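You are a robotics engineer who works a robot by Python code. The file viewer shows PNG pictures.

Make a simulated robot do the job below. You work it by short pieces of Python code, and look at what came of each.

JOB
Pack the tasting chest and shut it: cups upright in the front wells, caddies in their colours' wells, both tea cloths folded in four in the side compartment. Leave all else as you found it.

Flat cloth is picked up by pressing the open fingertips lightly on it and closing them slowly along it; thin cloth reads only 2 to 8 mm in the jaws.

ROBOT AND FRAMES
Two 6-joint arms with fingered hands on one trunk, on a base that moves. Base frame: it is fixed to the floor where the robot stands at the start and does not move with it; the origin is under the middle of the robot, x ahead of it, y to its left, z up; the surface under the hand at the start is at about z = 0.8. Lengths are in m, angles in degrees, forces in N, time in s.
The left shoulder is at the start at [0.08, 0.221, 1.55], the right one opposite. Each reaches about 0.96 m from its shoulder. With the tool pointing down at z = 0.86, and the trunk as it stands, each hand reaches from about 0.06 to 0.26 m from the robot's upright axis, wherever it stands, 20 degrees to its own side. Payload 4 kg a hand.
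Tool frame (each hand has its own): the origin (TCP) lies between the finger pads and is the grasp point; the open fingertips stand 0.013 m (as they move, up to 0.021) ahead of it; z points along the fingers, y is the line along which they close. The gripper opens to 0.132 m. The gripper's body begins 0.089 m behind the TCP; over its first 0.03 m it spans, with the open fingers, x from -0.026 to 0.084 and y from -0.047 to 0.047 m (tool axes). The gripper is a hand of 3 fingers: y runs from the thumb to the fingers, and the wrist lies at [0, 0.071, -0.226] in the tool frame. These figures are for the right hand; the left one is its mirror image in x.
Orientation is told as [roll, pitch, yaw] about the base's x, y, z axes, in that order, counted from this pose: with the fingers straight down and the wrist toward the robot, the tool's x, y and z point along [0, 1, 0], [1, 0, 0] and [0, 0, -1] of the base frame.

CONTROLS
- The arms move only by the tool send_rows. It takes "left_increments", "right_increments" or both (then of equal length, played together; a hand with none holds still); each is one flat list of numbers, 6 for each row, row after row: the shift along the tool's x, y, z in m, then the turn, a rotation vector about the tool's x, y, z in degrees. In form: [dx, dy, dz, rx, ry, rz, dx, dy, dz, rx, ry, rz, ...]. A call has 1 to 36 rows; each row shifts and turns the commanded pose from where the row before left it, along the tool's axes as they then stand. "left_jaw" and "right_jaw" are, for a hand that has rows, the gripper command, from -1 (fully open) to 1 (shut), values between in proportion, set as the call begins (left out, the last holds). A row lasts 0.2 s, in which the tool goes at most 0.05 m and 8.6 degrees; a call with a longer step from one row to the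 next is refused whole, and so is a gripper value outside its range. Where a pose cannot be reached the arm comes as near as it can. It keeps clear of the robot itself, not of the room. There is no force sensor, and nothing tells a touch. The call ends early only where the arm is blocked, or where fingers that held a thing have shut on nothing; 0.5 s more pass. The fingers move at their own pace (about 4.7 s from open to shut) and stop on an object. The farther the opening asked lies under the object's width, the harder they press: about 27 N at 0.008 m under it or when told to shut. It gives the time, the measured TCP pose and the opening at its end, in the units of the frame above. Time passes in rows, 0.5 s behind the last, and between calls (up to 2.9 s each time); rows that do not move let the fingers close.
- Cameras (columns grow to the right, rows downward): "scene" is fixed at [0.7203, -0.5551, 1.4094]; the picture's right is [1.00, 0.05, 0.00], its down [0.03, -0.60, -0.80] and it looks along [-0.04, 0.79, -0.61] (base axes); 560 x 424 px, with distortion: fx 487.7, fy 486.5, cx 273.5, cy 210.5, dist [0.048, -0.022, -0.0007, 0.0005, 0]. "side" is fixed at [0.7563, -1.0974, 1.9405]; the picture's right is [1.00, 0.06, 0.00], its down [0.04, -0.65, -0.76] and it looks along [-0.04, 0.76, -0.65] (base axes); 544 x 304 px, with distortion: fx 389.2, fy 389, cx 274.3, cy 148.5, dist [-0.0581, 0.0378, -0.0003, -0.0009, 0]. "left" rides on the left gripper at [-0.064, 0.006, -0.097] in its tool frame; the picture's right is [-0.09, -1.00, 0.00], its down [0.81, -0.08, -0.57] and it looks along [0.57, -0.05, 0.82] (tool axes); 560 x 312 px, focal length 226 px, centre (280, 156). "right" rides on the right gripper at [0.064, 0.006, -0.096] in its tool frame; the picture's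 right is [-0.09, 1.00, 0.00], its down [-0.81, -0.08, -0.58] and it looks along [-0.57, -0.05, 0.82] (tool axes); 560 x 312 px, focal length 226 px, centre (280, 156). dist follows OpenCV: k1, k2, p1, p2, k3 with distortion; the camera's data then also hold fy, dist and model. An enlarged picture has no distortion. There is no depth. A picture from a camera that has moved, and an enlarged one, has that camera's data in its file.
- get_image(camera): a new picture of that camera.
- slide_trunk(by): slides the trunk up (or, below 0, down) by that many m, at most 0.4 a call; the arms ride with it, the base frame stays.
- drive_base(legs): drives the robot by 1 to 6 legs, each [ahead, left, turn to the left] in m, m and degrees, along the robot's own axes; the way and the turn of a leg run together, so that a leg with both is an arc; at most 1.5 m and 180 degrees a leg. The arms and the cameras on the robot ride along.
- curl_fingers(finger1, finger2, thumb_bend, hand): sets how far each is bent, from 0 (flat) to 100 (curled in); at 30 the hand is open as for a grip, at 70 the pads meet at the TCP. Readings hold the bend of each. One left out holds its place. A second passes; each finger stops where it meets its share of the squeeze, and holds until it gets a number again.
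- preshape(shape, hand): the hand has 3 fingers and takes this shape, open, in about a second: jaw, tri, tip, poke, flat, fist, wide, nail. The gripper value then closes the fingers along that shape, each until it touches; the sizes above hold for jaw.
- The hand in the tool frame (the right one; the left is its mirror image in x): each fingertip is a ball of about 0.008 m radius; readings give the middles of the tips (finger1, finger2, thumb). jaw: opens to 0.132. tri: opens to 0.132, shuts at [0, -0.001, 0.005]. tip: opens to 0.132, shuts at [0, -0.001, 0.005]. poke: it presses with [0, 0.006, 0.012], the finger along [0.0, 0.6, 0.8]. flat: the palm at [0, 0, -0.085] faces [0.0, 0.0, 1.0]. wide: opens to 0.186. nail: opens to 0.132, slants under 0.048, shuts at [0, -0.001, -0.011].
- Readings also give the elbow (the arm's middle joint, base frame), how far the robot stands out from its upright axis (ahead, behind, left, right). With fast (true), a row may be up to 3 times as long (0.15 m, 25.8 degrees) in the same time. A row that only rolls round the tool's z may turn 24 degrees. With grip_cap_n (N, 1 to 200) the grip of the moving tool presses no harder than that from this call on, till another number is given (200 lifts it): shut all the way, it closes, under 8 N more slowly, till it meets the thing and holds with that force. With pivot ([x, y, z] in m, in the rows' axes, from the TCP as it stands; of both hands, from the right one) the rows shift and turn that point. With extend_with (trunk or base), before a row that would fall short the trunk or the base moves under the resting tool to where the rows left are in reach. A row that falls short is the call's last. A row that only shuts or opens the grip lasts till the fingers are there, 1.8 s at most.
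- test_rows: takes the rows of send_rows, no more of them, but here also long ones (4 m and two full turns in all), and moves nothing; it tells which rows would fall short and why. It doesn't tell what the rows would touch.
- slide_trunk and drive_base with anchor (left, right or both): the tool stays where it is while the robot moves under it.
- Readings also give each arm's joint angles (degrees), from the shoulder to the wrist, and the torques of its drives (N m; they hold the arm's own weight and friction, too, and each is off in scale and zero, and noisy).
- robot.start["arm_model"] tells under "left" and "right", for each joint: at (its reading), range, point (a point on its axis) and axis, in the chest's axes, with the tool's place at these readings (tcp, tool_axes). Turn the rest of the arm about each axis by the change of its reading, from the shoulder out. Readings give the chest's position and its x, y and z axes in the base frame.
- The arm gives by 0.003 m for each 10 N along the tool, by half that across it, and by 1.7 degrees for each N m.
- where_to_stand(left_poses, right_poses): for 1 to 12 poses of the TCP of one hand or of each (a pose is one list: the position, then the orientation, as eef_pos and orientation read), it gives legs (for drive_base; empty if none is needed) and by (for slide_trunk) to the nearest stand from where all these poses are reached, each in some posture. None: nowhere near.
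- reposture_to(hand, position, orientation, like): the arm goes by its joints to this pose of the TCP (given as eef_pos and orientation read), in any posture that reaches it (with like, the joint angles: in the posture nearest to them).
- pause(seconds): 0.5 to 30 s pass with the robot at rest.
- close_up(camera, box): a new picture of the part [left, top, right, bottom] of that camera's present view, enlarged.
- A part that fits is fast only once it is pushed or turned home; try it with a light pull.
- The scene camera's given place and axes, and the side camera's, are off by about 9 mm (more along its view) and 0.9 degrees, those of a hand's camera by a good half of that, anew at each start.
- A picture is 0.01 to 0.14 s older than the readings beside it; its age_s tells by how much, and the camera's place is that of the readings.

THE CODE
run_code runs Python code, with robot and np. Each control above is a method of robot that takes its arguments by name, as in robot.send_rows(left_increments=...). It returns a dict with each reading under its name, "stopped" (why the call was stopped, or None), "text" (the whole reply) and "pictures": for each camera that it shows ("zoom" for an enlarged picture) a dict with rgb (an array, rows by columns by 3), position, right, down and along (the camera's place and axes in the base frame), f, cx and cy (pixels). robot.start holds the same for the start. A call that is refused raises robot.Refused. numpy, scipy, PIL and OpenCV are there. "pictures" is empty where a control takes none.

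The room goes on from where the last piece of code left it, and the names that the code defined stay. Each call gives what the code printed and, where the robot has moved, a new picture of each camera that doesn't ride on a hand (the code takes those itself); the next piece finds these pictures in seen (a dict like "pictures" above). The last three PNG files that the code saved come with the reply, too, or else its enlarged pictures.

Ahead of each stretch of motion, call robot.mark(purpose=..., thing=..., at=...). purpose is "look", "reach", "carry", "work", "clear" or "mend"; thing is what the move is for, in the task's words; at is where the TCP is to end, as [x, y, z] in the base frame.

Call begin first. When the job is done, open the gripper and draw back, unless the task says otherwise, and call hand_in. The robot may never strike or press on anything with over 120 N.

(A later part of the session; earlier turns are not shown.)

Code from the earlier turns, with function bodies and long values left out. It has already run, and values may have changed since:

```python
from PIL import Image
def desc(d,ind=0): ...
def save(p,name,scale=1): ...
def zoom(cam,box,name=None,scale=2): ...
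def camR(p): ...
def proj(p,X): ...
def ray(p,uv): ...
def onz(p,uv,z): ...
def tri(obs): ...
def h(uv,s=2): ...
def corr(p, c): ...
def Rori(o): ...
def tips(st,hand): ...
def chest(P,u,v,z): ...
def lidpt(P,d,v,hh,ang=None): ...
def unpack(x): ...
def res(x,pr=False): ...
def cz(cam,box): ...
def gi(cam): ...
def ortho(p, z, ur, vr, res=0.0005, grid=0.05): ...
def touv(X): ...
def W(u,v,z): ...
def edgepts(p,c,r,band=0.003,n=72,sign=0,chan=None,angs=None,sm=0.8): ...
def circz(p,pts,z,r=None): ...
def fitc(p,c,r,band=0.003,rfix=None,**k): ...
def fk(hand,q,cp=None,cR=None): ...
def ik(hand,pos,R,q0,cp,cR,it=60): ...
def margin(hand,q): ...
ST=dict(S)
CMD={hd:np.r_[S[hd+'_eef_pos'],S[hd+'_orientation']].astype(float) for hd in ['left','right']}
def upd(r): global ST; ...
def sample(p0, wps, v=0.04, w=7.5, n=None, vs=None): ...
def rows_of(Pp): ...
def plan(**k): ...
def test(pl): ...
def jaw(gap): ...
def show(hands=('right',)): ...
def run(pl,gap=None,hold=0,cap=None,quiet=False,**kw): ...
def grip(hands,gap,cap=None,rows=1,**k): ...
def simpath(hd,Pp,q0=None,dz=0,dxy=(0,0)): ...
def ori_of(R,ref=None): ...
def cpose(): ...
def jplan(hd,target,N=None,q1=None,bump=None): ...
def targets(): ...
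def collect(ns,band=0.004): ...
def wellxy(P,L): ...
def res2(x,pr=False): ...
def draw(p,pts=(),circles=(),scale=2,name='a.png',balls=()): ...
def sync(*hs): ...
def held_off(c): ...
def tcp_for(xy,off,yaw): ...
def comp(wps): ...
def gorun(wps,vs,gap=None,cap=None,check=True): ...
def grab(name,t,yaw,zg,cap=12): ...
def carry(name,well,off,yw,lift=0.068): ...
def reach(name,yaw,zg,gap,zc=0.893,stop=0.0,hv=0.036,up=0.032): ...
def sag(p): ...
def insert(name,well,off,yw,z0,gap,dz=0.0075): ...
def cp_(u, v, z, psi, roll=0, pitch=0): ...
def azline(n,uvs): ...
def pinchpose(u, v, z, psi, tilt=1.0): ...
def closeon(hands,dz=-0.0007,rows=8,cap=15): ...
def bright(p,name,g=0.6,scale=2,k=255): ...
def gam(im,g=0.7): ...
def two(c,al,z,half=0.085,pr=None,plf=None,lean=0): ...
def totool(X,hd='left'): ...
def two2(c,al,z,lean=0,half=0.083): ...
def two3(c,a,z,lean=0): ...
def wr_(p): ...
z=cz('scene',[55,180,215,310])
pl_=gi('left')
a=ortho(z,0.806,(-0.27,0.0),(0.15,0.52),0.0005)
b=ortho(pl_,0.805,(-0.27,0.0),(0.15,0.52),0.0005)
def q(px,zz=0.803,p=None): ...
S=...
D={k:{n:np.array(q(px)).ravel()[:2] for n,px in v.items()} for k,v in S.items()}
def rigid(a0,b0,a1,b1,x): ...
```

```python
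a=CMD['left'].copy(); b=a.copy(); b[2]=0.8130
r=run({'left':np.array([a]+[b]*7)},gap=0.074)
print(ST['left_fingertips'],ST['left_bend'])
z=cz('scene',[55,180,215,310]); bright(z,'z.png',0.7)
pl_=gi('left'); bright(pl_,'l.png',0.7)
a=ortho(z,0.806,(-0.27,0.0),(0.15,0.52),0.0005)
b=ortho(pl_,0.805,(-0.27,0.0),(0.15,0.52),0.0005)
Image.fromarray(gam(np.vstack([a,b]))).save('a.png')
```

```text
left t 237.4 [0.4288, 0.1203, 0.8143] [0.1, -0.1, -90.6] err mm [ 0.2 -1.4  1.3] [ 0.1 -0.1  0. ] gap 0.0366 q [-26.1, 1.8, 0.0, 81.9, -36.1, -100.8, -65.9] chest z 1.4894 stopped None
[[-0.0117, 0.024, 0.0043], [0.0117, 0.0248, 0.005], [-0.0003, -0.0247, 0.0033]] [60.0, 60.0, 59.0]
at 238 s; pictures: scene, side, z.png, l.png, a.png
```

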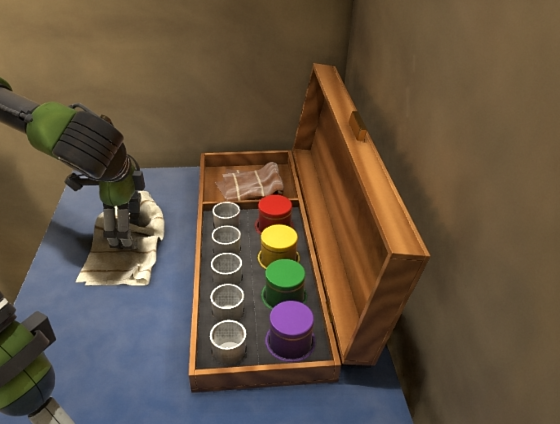

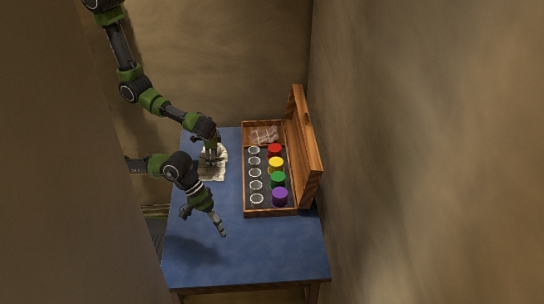

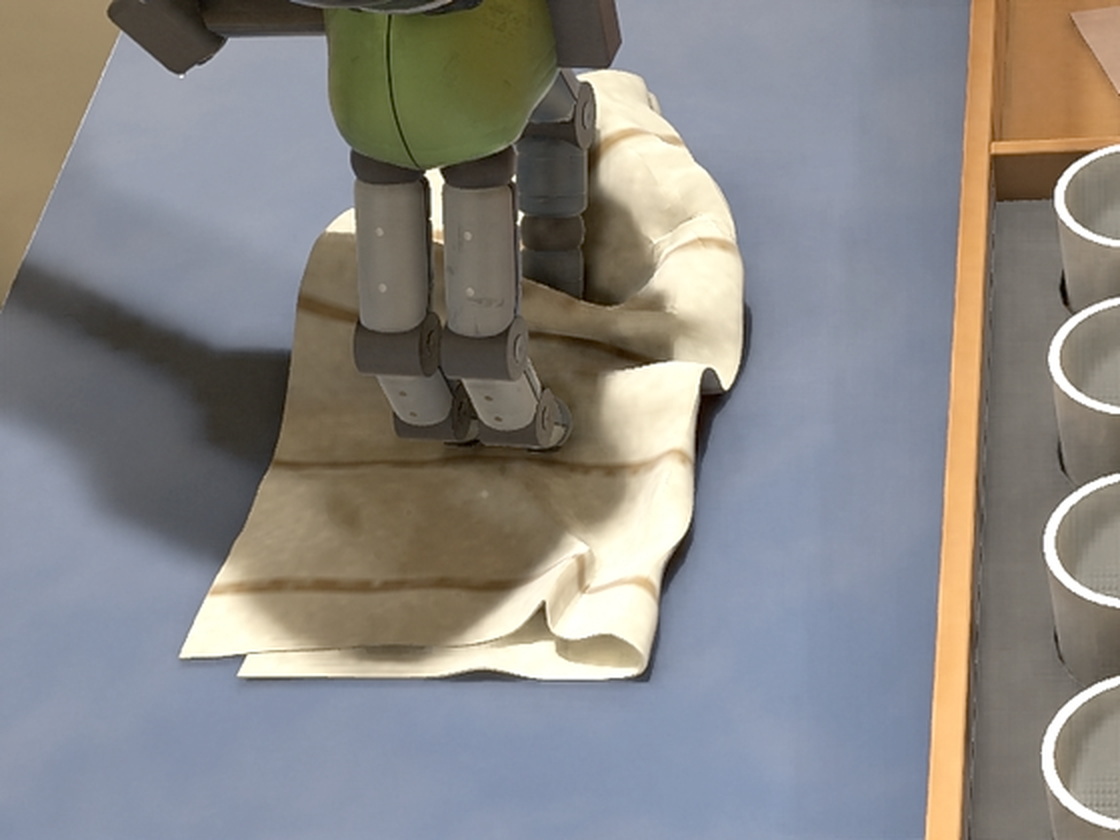

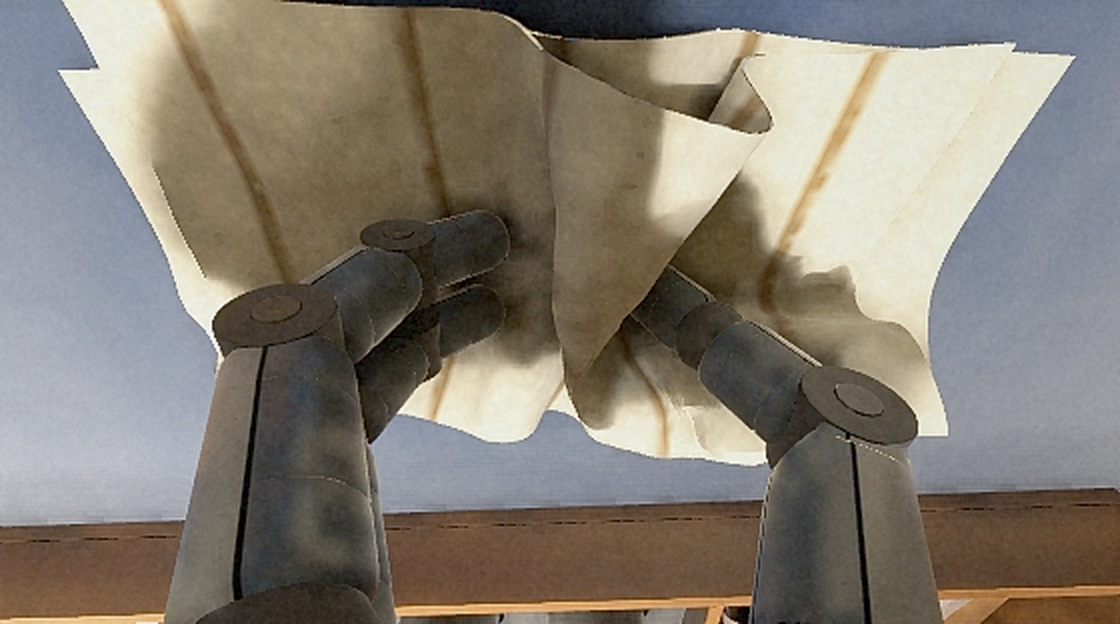

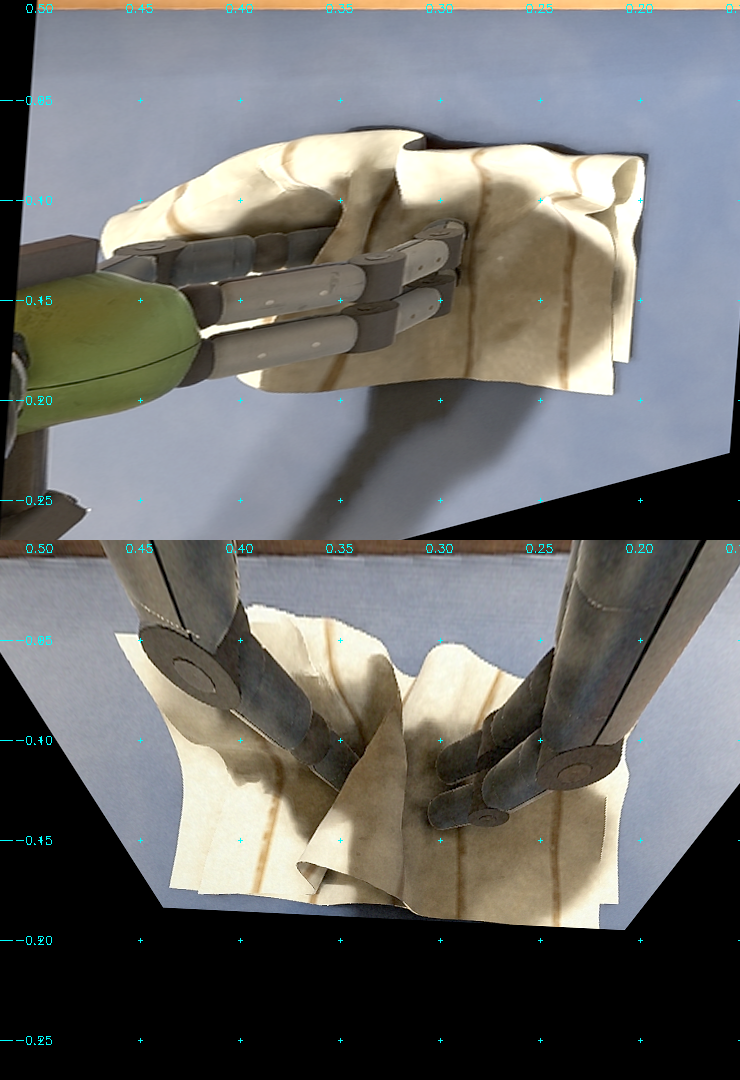

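```python
a=CMD['left'].copy()
b=pinchpose(-0.124,0.324,0.8142,-98.5,0.8); c=pinchpose(-0.1235,0.331,0.8142,-98.5,0.8)
P_=np.array([a,b]+[b+(c-b)*s for s in np.linspace(0.2,1,5)]+[c])
r=run({'left':P_},gap=0.092)
print(ST['left_fingertips'],ST['left_bend'])
z=cz('scene',[55,180,215,310]); bright(z,'z.png',0.7)
pl_=gi('left'); bright(pl_,'l.png',0.7)
a=ortho(z,0.806,(-0.27,0.0),(0.15,0.52),0.0005)
b=ortho(pl_,0.805,(-0.27,0.0),(0.15,0.52),0.0005)
Image.fromarray(gam(np.vstack([a,b]))).save('a.png')
```

```text
left t 239.6 [0.4273, 0.1296, 0.8144] [0.1, -0.7, -90.6] err mm [-0.6 -1.1  0.2] [ 0.1 -0.1  0. ] gap 0.0459 q [-24.7, 0.8, 0.0, 83.2, -36.0, -100.0, -67.2] chest z 1.4894 stopped None
[[-0.0124, 0.0312, 0.0047], [0.0126, 0.0303, 0.0046], [0.0004, -0.0288, 0.0034]] [56.0, 57.0, 56.0]
at 240 s; pictures: scene, side, z.png, l.png, a.png
```

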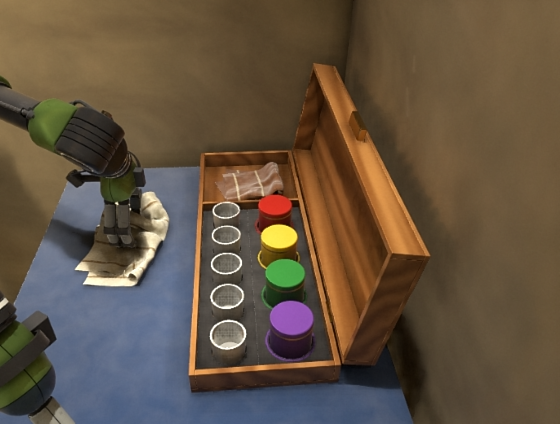

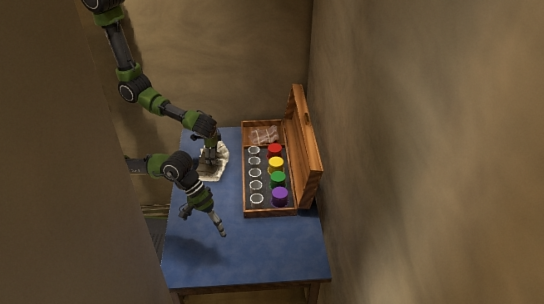

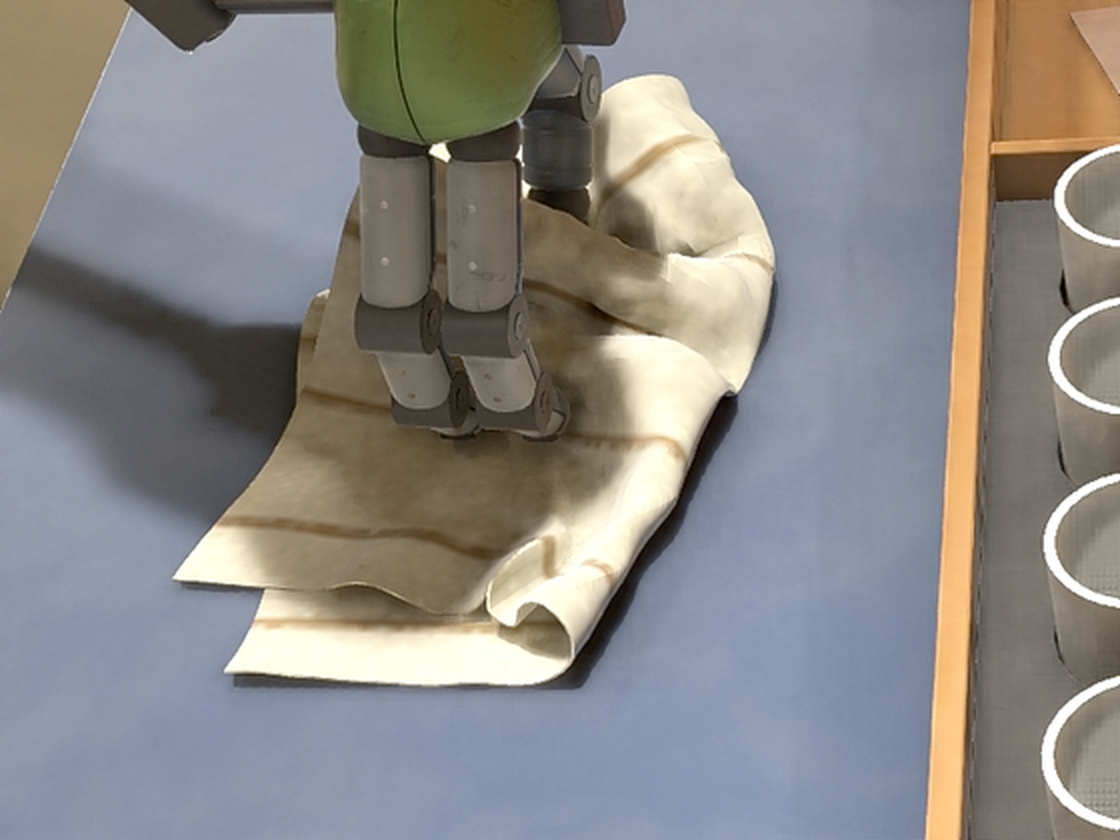

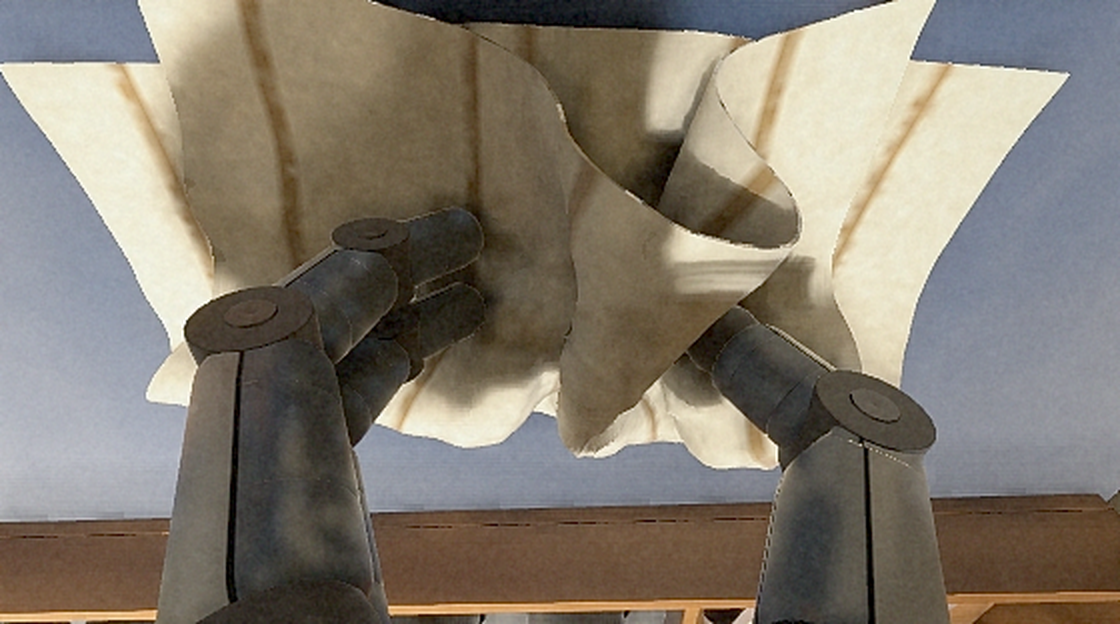

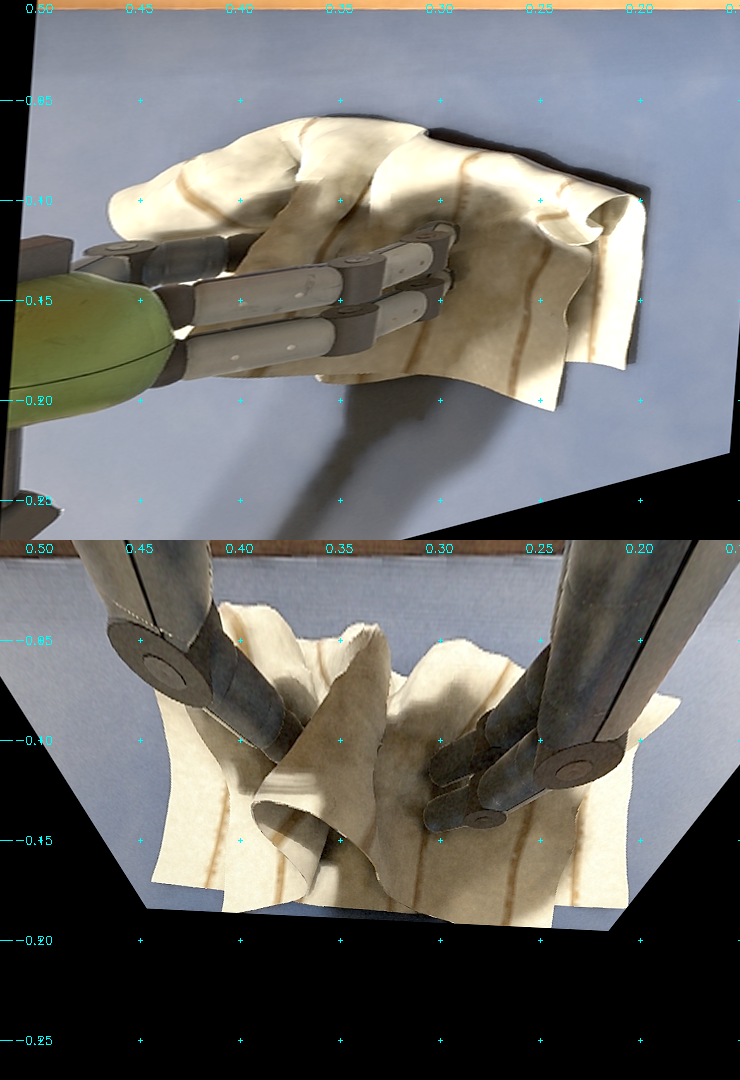

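```python
print([jaw(g) for g in (0,0.032,0.06,0.066,0.092,0.132)])
print(r['text'])
```

```text
[1.0, 0.5151515151515151, 0.09090909090909094, 0.0, -0.3939393939393938, -1.0]
clock: 239.6
left_eef_pos: [0.4273, 0.1296, 0.8144]
left_orientation: [0.1, -0.7, -90.6]
left_finger_gap: 0.0459
left_shape: jaw
left_bend: [56.0, 57.0, 56.0]
left_fingertips: [[-0.0124, 0.0312, 0.0047], [0.0126, 0.0303, 0.0046], [0.0004, -0.0288, 0.0034]]
left_joint angles: [-24.7, 0.8, 0.0, 83.2, -36.0, -100.0, -67.2]
left_joint torques: [0.55, 6.42, 1.47, 7.27, -0.74, -0.13, 0.27]
left_elbow: [0.119, 0.203, 1.115]
right_eef_pos: [0.4873, -0.317, 0.931]
right_orientation: [0.2, 0.1, 153.1]
right_finger_gap: 0.1308
right_shape: jaw
right_bend: [30.0, 30.0, 31.0]
right_fingertips: [[0.0112, 0.0745, 0.0042], [-0.0115, 0.0734, 0.0052], [0.0, -0.0744, 0.0041]]
right_joint angles: [10.4, -4.7, 0.0, 108.5, -11.8, -65.3, -162.3]
right_joint torques: [2.48, 5.35, -0.76, 6.46, -0.05, 0.6, -0.13]
right_elbow: [0.087, -0.222, 1.113]
left joints allow a turn about the tool's z of: [100.0, -30.0]
trunk travel left (down, up): [-0.742, 0.098]
robot x, y, heading: [0.0008, 0.0001, 0.2]
stands out: [0.57, 0.29, 0.32, 0.4]
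chest position: [0.0023, -0.0007, 1.4894]
chest axes: [[1.0, 0.0, -0.0016], [0.0, 1.0, 0.0004], [0.0016, -0.0004, 1.0]]
at 240 s; pictures: none, as the robot has not moved
```

```python
Hm=pinchpose(-0.1235,0.331,0.875,-98.5,0.2)
robot.mark(purpose='mend',thing='white tea cloth',at=[float(x) for x in Hm[:3]])
a=CMD['left'].copy(); 
P_=np.array([a]+[pinchpose(-0.1235,0.331,zz,-98.5,0.5) for zz in (0.816,0.8175,0.820,0.826,0.840,0.86)]+[Hm])
r=run({'left':P_},gap=0.092)
print(ST['left_fingertips'],ST['left_bend'])
z=cz('scene',[55,180,215,310]); bright(z,'z.png',0.7)
pl_=gi('left'); bright(pl_,'l.png',0.7)
a=ortho(z,0.806,(-0.27,0.0),(0.15,0.52),0.0005)
b=ortho(pl_,0.805,(-0.27,0.0),(0.15,0.52),0.0005)
Image.fromarray(gam(np.vstack([a,b]))).save('a.png')
```

```text
left t 241.6 [0.4275, 0.1304, 0.8744] [0.0, -0.1, -90.6] err mm [-0.4 -0.3 -0.6] [ 0.1 -0.   0. ] gap 0.0927 q [-24.9, -0.3, 0.0, 94.4, -38.1, -108.5, -73.4] chest z 1.4894 stopped None
[[-0.0119, 0.0529, 0.0065], [0.0128, 0.0545, 0.006], [0.0005, -0.0542, 0.0041]] [42.0, 42.0, 42.0]
at 242 s; pictures: scene, side, z.png, l.png, a.png
```

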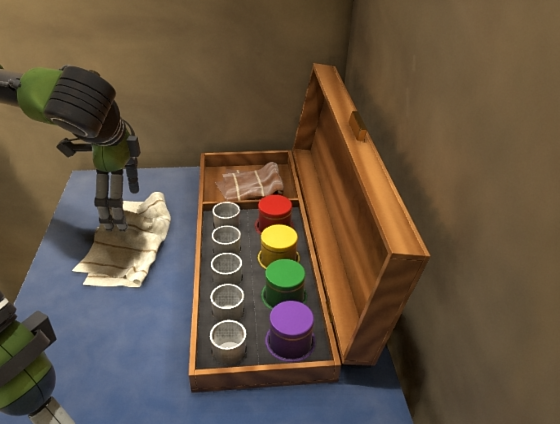

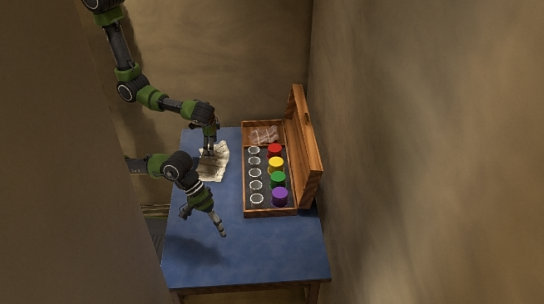

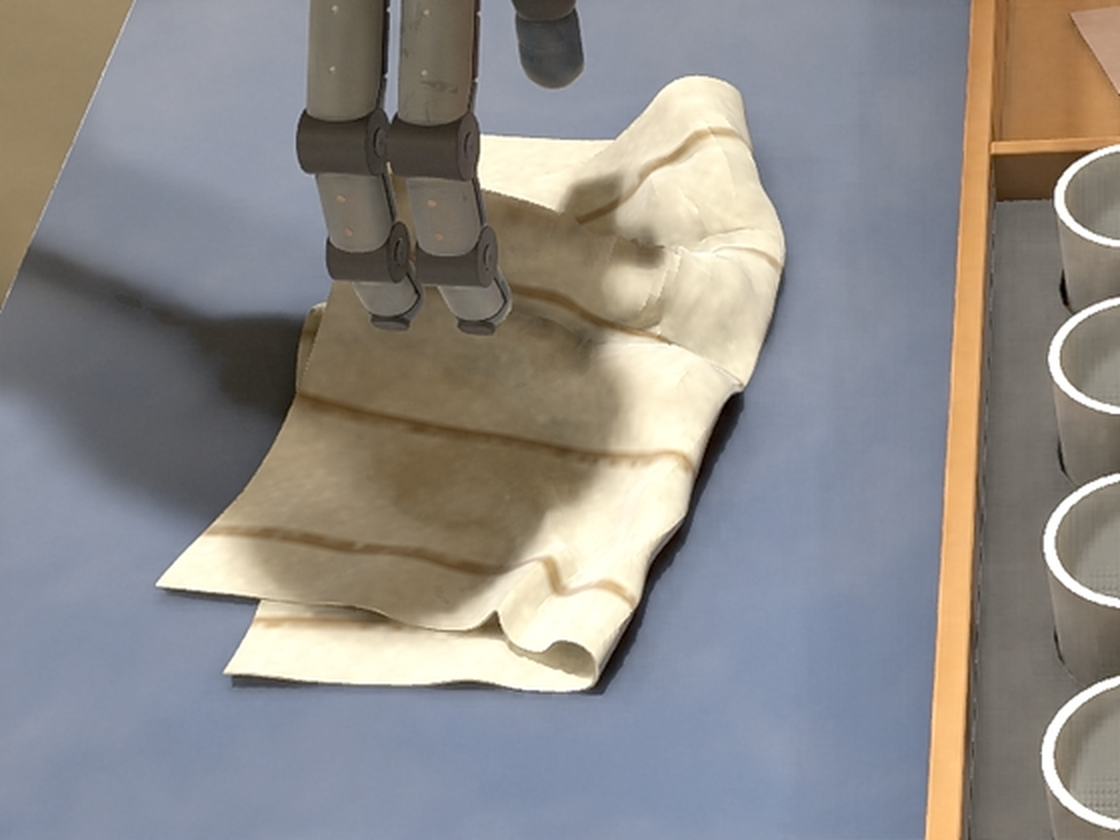

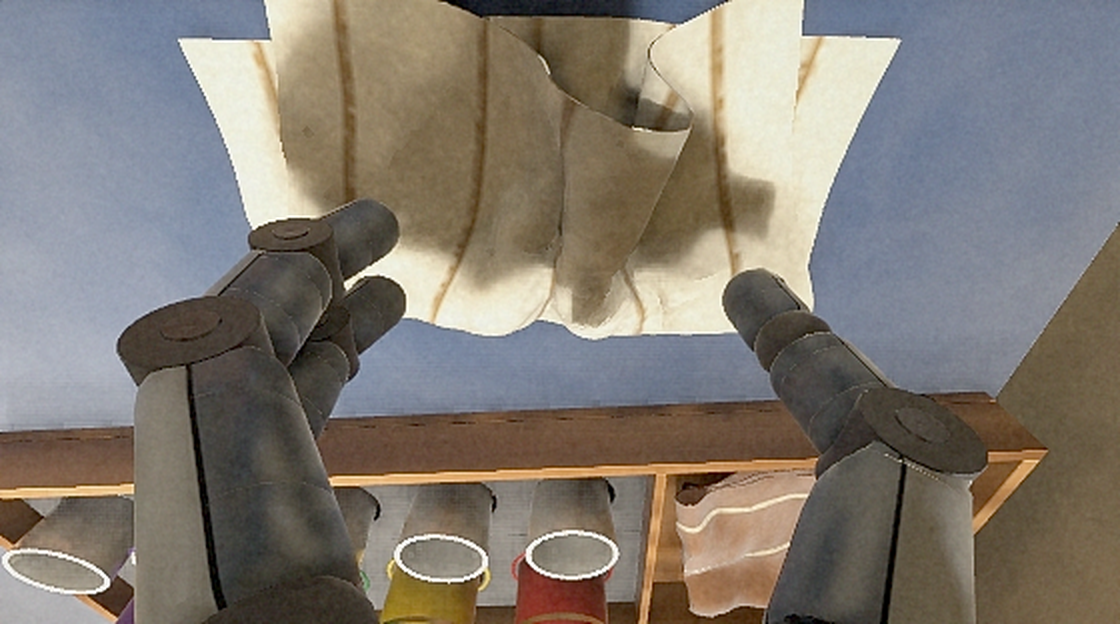

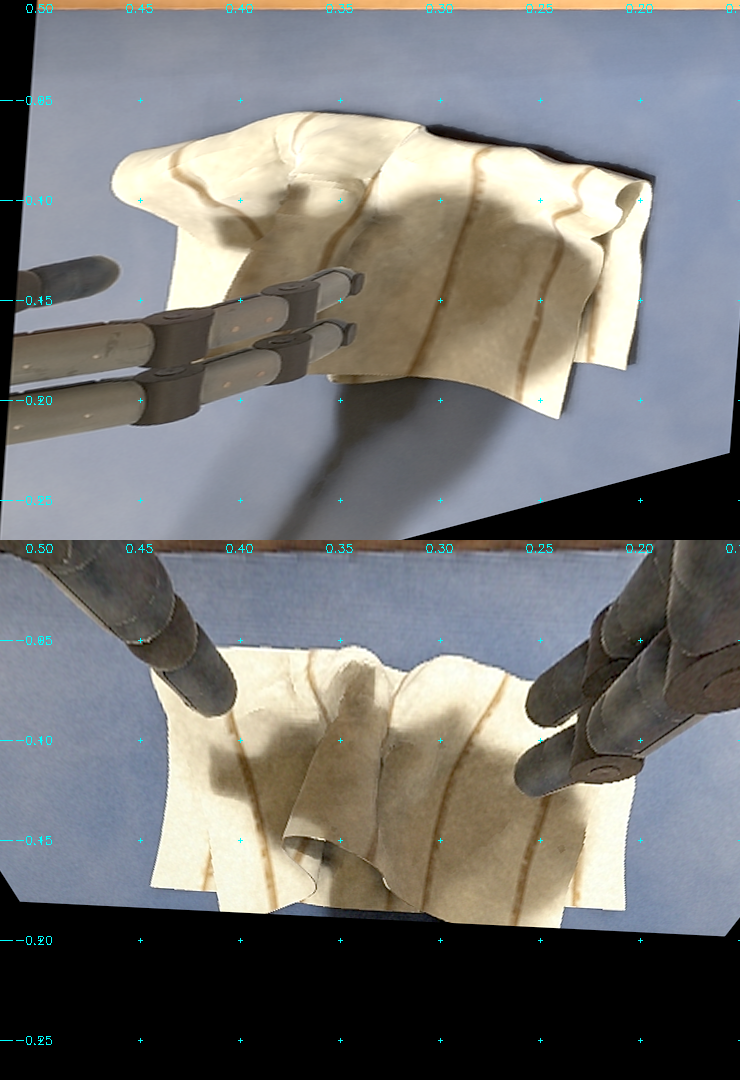

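```python
def tipat(u,v,zz,psi,roll,pitch,tip):
    p=cp_(u,v,zz,psi,roll,pitch); p[:3]-=Rori(p[3:])@np.array(tip); return p
gA=0.055; yA=gA/2+0.008
fR=[0.012,yA,0.0058]; fL=[-0.012,yA,0.0058]
RA=lambda u,v,zz: tipat(u,v,zz,174,7,-16,fR)
LA=lambda u,v,zz: tipat(u,v,zz,-174,-9,-16,fL)
wr=[cp_(-0.13,0.08,0.905,160,3,-6),RA(-0.176,0.240,0.852),RA(-0.176,0.247,0.826)]
wl=[cp_(-0.125,0.375,0.885,-140,-4,-8),LA(-0.165,0.404,0.858),LA(-0.165,0.403,0.826)]
pl=plan(left=wl,right=wr)
print(len(pl['left']),test(pl))
print(np.round([np.linalg.norm(wr_(a)-wr_(b)) for a,b in zip(pl['left'],pl['right'])],3))
print(simpath('right',pl['right']).round(0)); print(simpath('left',pl['left']).round(0))
for p_,hd in ((wr[-1],'r'),(wl[-1],'l')):
    for t in ([0.012,yA,0.0058],[-0.012,yA,0.0058],[0,-yA,0.004]):
        X=p_[:3]+Rori(p_[3:])@np.array(t); print(hd,np.round(touv(X),3),round(X[2],4))
```

```text
15 every row is in reach
left fingertips at the last pose, as now bent (base frame): [[0.36, 0.192, 0.821], [0.364, 0.168, 0.825], [0.462, 0.205, 0.853]]
right fingertips at the last pose, as now bent (base frame): [[0.35, 0.038, 0.817], [0.348, 0.062, 0.82], [0.492, 0.054, 0.859]]
[0.349 0.338 0.321 0.306 0.292 0.279 0.266 0.254 0.242 0.23  0.22  0.213 0.205 0.195 0.19 ]
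[[  10.   -4.    0.  107.  -12.  -65. -162.   10.    0.]
 [   8.   -5.    0.  108.  -12.  -65. -160.   12.    0.]
 [   4.   -7.    0.  109.  -13.  -64. -158.   14.    0.]
 [  -1.   -8.    0.  110.  -14.  -63. -155.   17.    0.]
 [  -5.   -9.    0.  110.  -16.  -62. -152.   20.    0.]
 [ -10.  -10.    0.  110.  -18.  -61. -149.   23.    0.]
 [ -15.  -11.    0.  110.  -20.  -59. -145.   27.    0.]
 [ -19.  -12.    0.  109.  -22.  -58. -142.   30.    0.]
 [ -25.  -12.    0.  108.  -24.  -56. -138.   34.    0.]
 [ -31.  -12.    0.  107.  -28.  -54. -133.   39.    0.]
 [ -36.  -12.    0.  105.  -32.  -52. -128.   42.    0.]
 [ -41.  -11.    0.  103.  -36.  -50. -123.   44.    0.]
 [ -45.  -10.    0.  100.  -40.  -48. -118.   47.    0.]
 [ -47.   -9.    0.   97.  -43.  -47. -114.   50.    0.]
 [ -48.   -8.    0.   92.  -46.  -45. -110.   55.    0.]]
[[ -24.    0.    0.   93.  -38. -108.  -74.    7.    0.]
 [ -24.   -1.    0.   96.  -39. -105.  -77.   10.    0.]
 [ -24.   -4.    0.   99.  -40. -100.  -82.   15.    0.]
 [ -23.   -7.    0.  102.  -41.  -95.  -86.   20.    0.]
 [ -22.   -9.    0.  104.  -41.  -89.  -91.   26.    0.]
 [ -21.  -12.    0.  106.  -41.  -83.  -95.   32.    0.]
 [ -20.  -14.    0.  108.  -40.  -77. -100.   38.    0.]
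 [ -18.  -16.    0.  110.  -38.  -71. -105.   37.    0.]
 [ -17.  -18.    0.  111.  -37.  -64. -111.   36.    0.]
 [ -14.  -21.    0.  112.  -34.  -55. -119.   35.    0.]
 [ -11.  -24.    0.  113.  -30.  -46. -128.   34.    0.]
 [  -8.  -26.    0.  113.  -23.  -37. -138.   34.    0.]
 [  -5.  -27.    0.  112.  -16.  -32. -148.   24.    0.]
 [  -4.  -27.    0.  111.  -14.  -29. -150.   22.    0.]
 [  -5.  -26.    0.  106.  -17.  -26. -147.   25.    0.]]
r [-0.176  0.247] 0.826
r [-0.174  0.271] 0.8295
r [-0.108  0.251] 0.8481
l [-0.164  0.379] 0.8303
l [-0.165  0.403] 0.826
l [-0.097  0.399] 0.8482
at 242 s; pictures: scene, side
```

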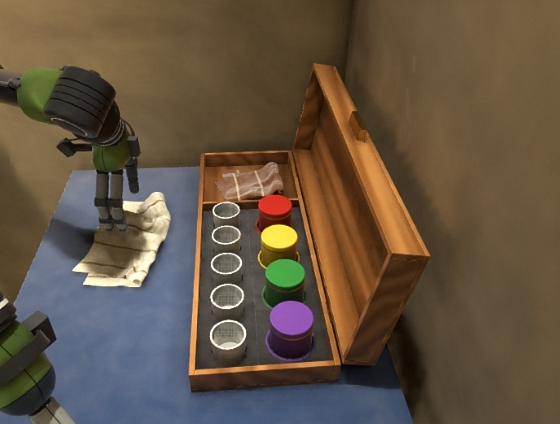

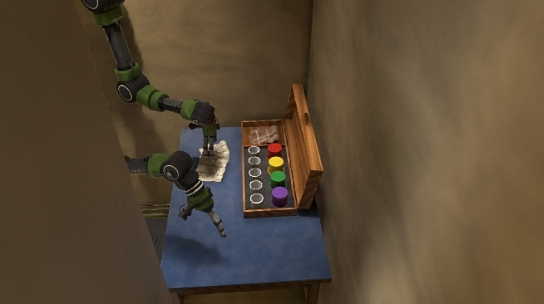

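```python
robot.mark(purpose='mend',thing='white tea cloth',at=[float(x) for x in wl[-1][:3]])
r=run(pl,gap=gA)
print(ST['left_fingertips'],ST['right_fingertips'])
z=cz('scene',[55,180,215,310]); bright(z,'z.png',0.7)
pl_=gi('left'); pr_=gi('right'); bright(pl_,'l.png',0.7); bright(pr_,'r.png',0.7)
```

```text
left t 245.4 [0.4105, 0.1939, 0.8425] [10.5, 15.2, -165.9] err mm [-0.3  0.1 -0.3] [ 0.2 -0.2  0.1] gap 0.0552 q [-5.3, -26.3, 0.0, 106.1, -19.2, -25.4, -144.9] chest z 1.4894 stopped None
right t 245.4 [0.4195, 0.052, 0.843] [-8.4, 15.4, -178.2] err mm [ 0.2 -0.3  0.4] [-0.2 -0.2  0. ] gap 0.0558 q [-47.9, -8.7, 0.0, 92.8, -46.4, -45.2, -109.8] chest z 1.4894 stopped None
[[-0.0115, 0.0354, 0.0056], [0.0125, 0.035, 0.005], [-0.001, -0.0377, 0.0046]] [[0.0122, 0.0348, 0.0052], [-0.0123, 0.0356, 0.0052], [0.0006, -0.0367, 0.0045]]
at 245 s; pictures: scene, side, z.png, l.png, r.png
```

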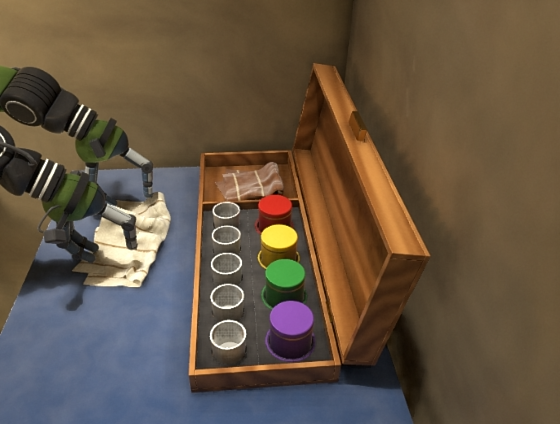

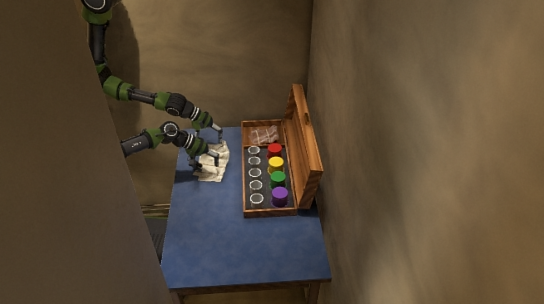

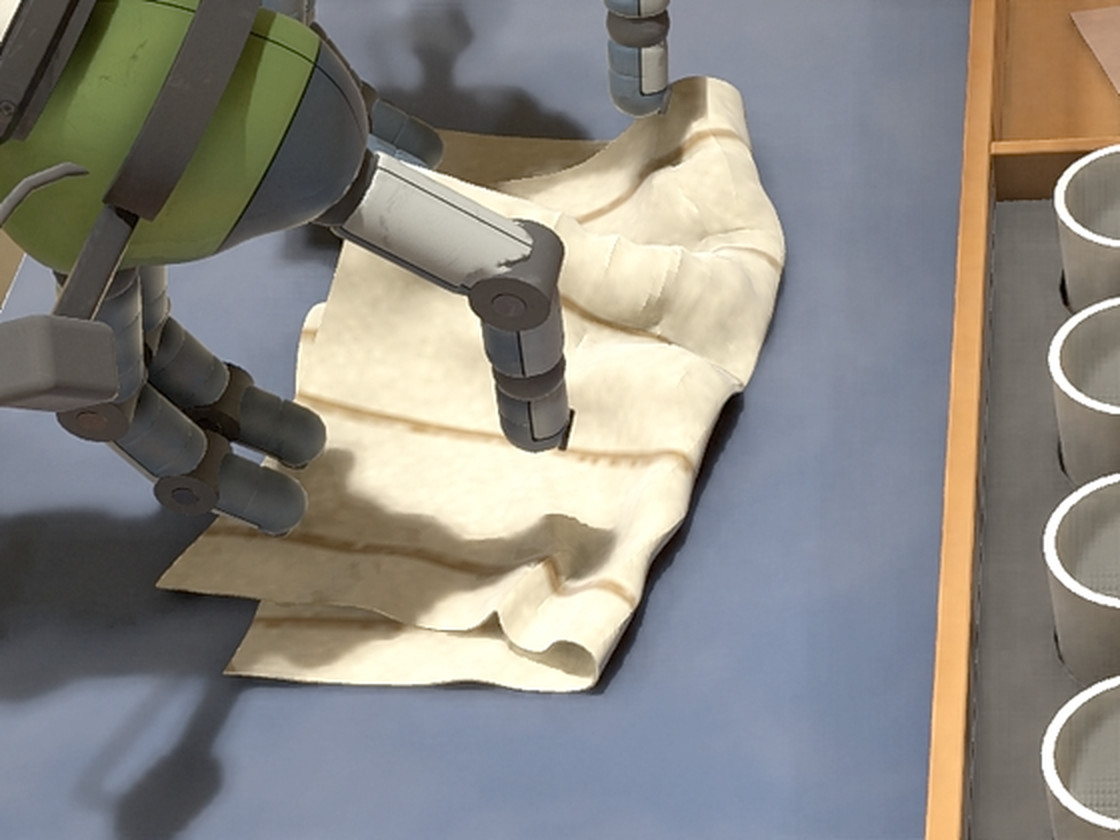

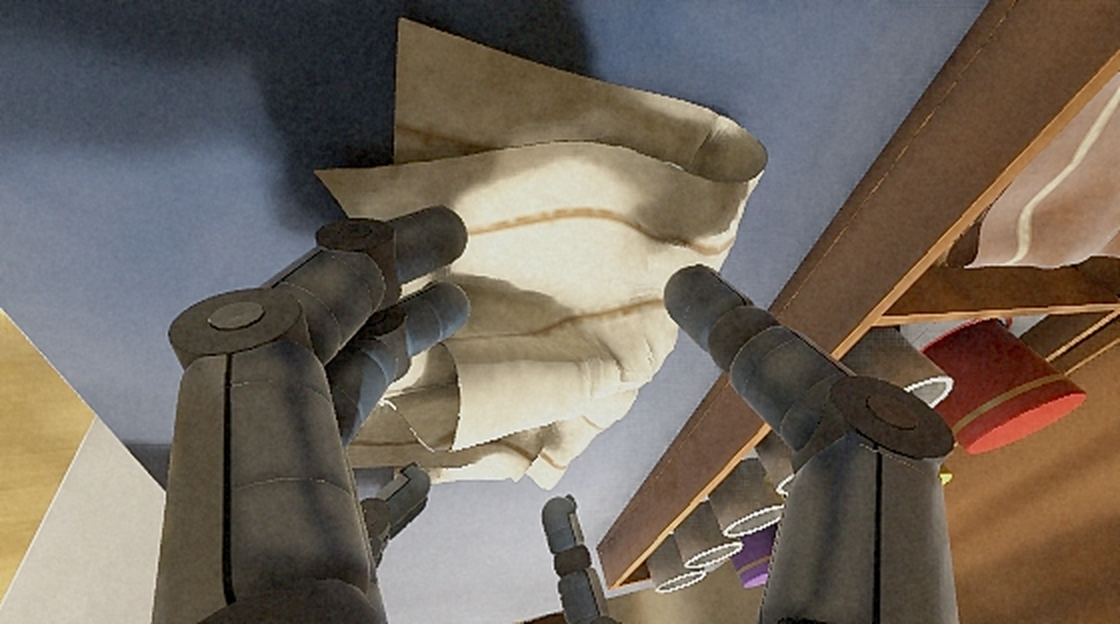

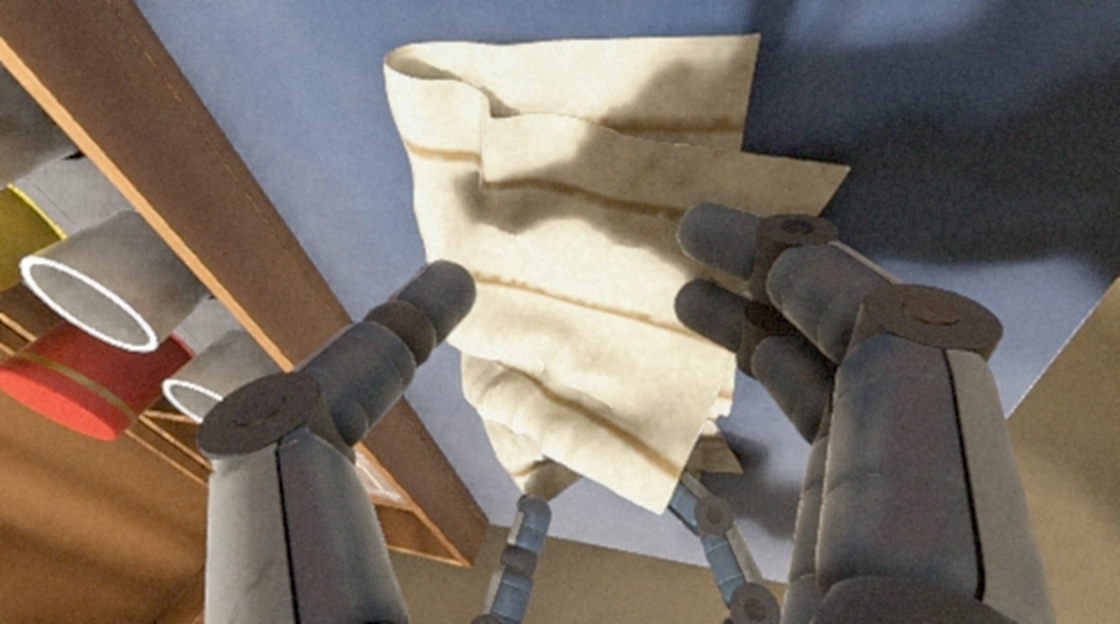

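```python
for n,p,px in [('L top',pl_,(315,172)),('L bot',pl_,(400,18)),('R top',pr_,(850,168)),('R bot',pr_,(759,34)),('R top s',z,(156,585)),('R bot s',z,(225,672))]:
    print(n,np.round(q(px,0.804,p),4))
def t3(l):
    X=tri([(p,h(np.array(px,float))) for p,px in l]); X=X[0] if isinstance(X,tuple) else X
    return np.round(np.r_[touv(X),X[2]],4)
print(t3([(pr_,(850,168)),(z,(156,585))]),t3([(pr_,(759,34)),(z,(225,672))]))
b=ortho(pl_,0.804,(-0.27,0.0),(0.15,0.52),0.0005); c=ortho(pr_,0.804,(-0.27,0.0),(0.15,0.52),0.0005)
Image.fromarray(gam(np.vstack([b,c]))).save('a.png')
```

```text
L top [-0.1951  0.406 ]
L bot [-0.1721  0.4455]
R top [-0.2103  0.2435]
R bot [-0.1852  0.2089]
R top s [-0.2099  0.2431]
R bot s [-0.1851  0.2097]
[-0.2104  0.2439  0.8032] [-0.185   0.2088  0.8048]
at 245 s; pictures: a.png
```

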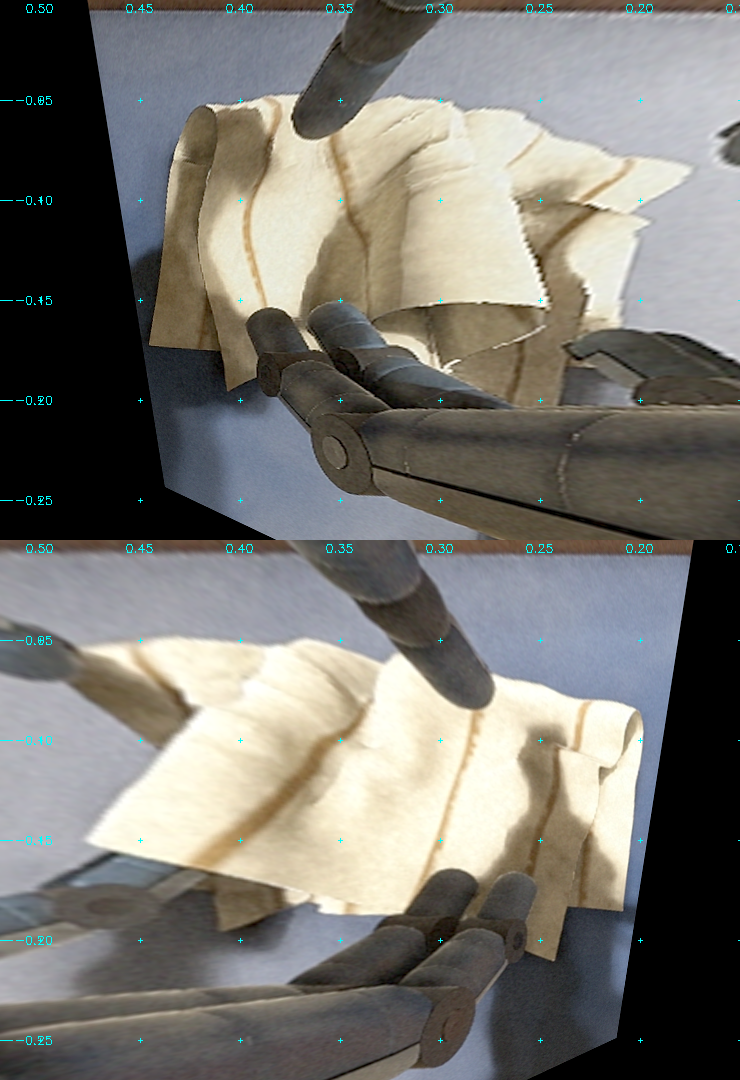

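```python
RA=lambda u,v,zz: tipat(u,v,zz,174,6,-11,[0.012,0.035,0.0052])
LA=lambda u,v,zz: tipat(u,v,zz,-174,-8,-11,[-0.0115,0.0354,0.0056])
zr,zl=0.8080,0.8088
R0,R1=RA(-0.176,0.247,zr),RA(-0.162,0.212,zr); L0,L1=LA(-0.165,0.401,zl),LA(-0.152,0.439,zl)
ss=[0.08,0.24,0.42,0.6,0.78,0.93,1.0]
PR=np.array([CMD['right'],RA(-0.176,0.247,0.817),RA(-0.176,0.247,0.811),R0,R0]+[R0+(R1-R0)*s for s in ss])
PL=np.array([CMD['left'],LA(-0.165,0.402,0.817),LA(-0.165,0.401,0.8115),L0,L0]+[L0+(L1-L0)*s for s in ss])
pl={'left':PL,'right':PR}; t=test(pl); assert t.startswith('every'),t
robot.mark(purpose='mend',thing='white tea cloth',at=[float(x) for x in L1[:3]])
r=run(pl)
print(ST['left_fingertips'],ST['right_fingertips'])
z=cz('scene',[55,180,215,310]); bright(z,'z.png',0.7)
pl_=gi('left'); pr_=gi('right'); bright(pl_,'l.png',0.7); bright(pr_,'r.png',0.7)
```

```text
left t 248.0 [0.419, 0.2311, 0.8232] [9.0, 10.1, -166.1] err mm [-1.  -0.6  1. ] [0.1 0.  0. ] gap 0.0555 q [4.7, -22.0, 0.0, 101.9, -0.5, -29.1, -167.9] chest z 1.4894 stopped None
right t 248.0 [0.4385, 0.0199, 0.8233] [-7.3, 10.1, -178.6] err mm [-0.4  0.   2.5] [ 0.2  0.2 -0.4] gap 0.0555 q [-40.0, -7.1, 0.0, 89.8, -36.4, -42.6, -121.1] chest z 1.4894 stopped None
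[[-0.012, 0.0356, 0.0051], [0.0125, 0.035, 0.005], [-0.001, -0.0377, 0.0046]] [[0.0115, 0.0363, 0.0063], [-0.0123, 0.0356, 0.0052], [0.0006, -0.0367, 0.0045]]
at 248 s; pictures: scene, side, z.png, l.png, r.png
```

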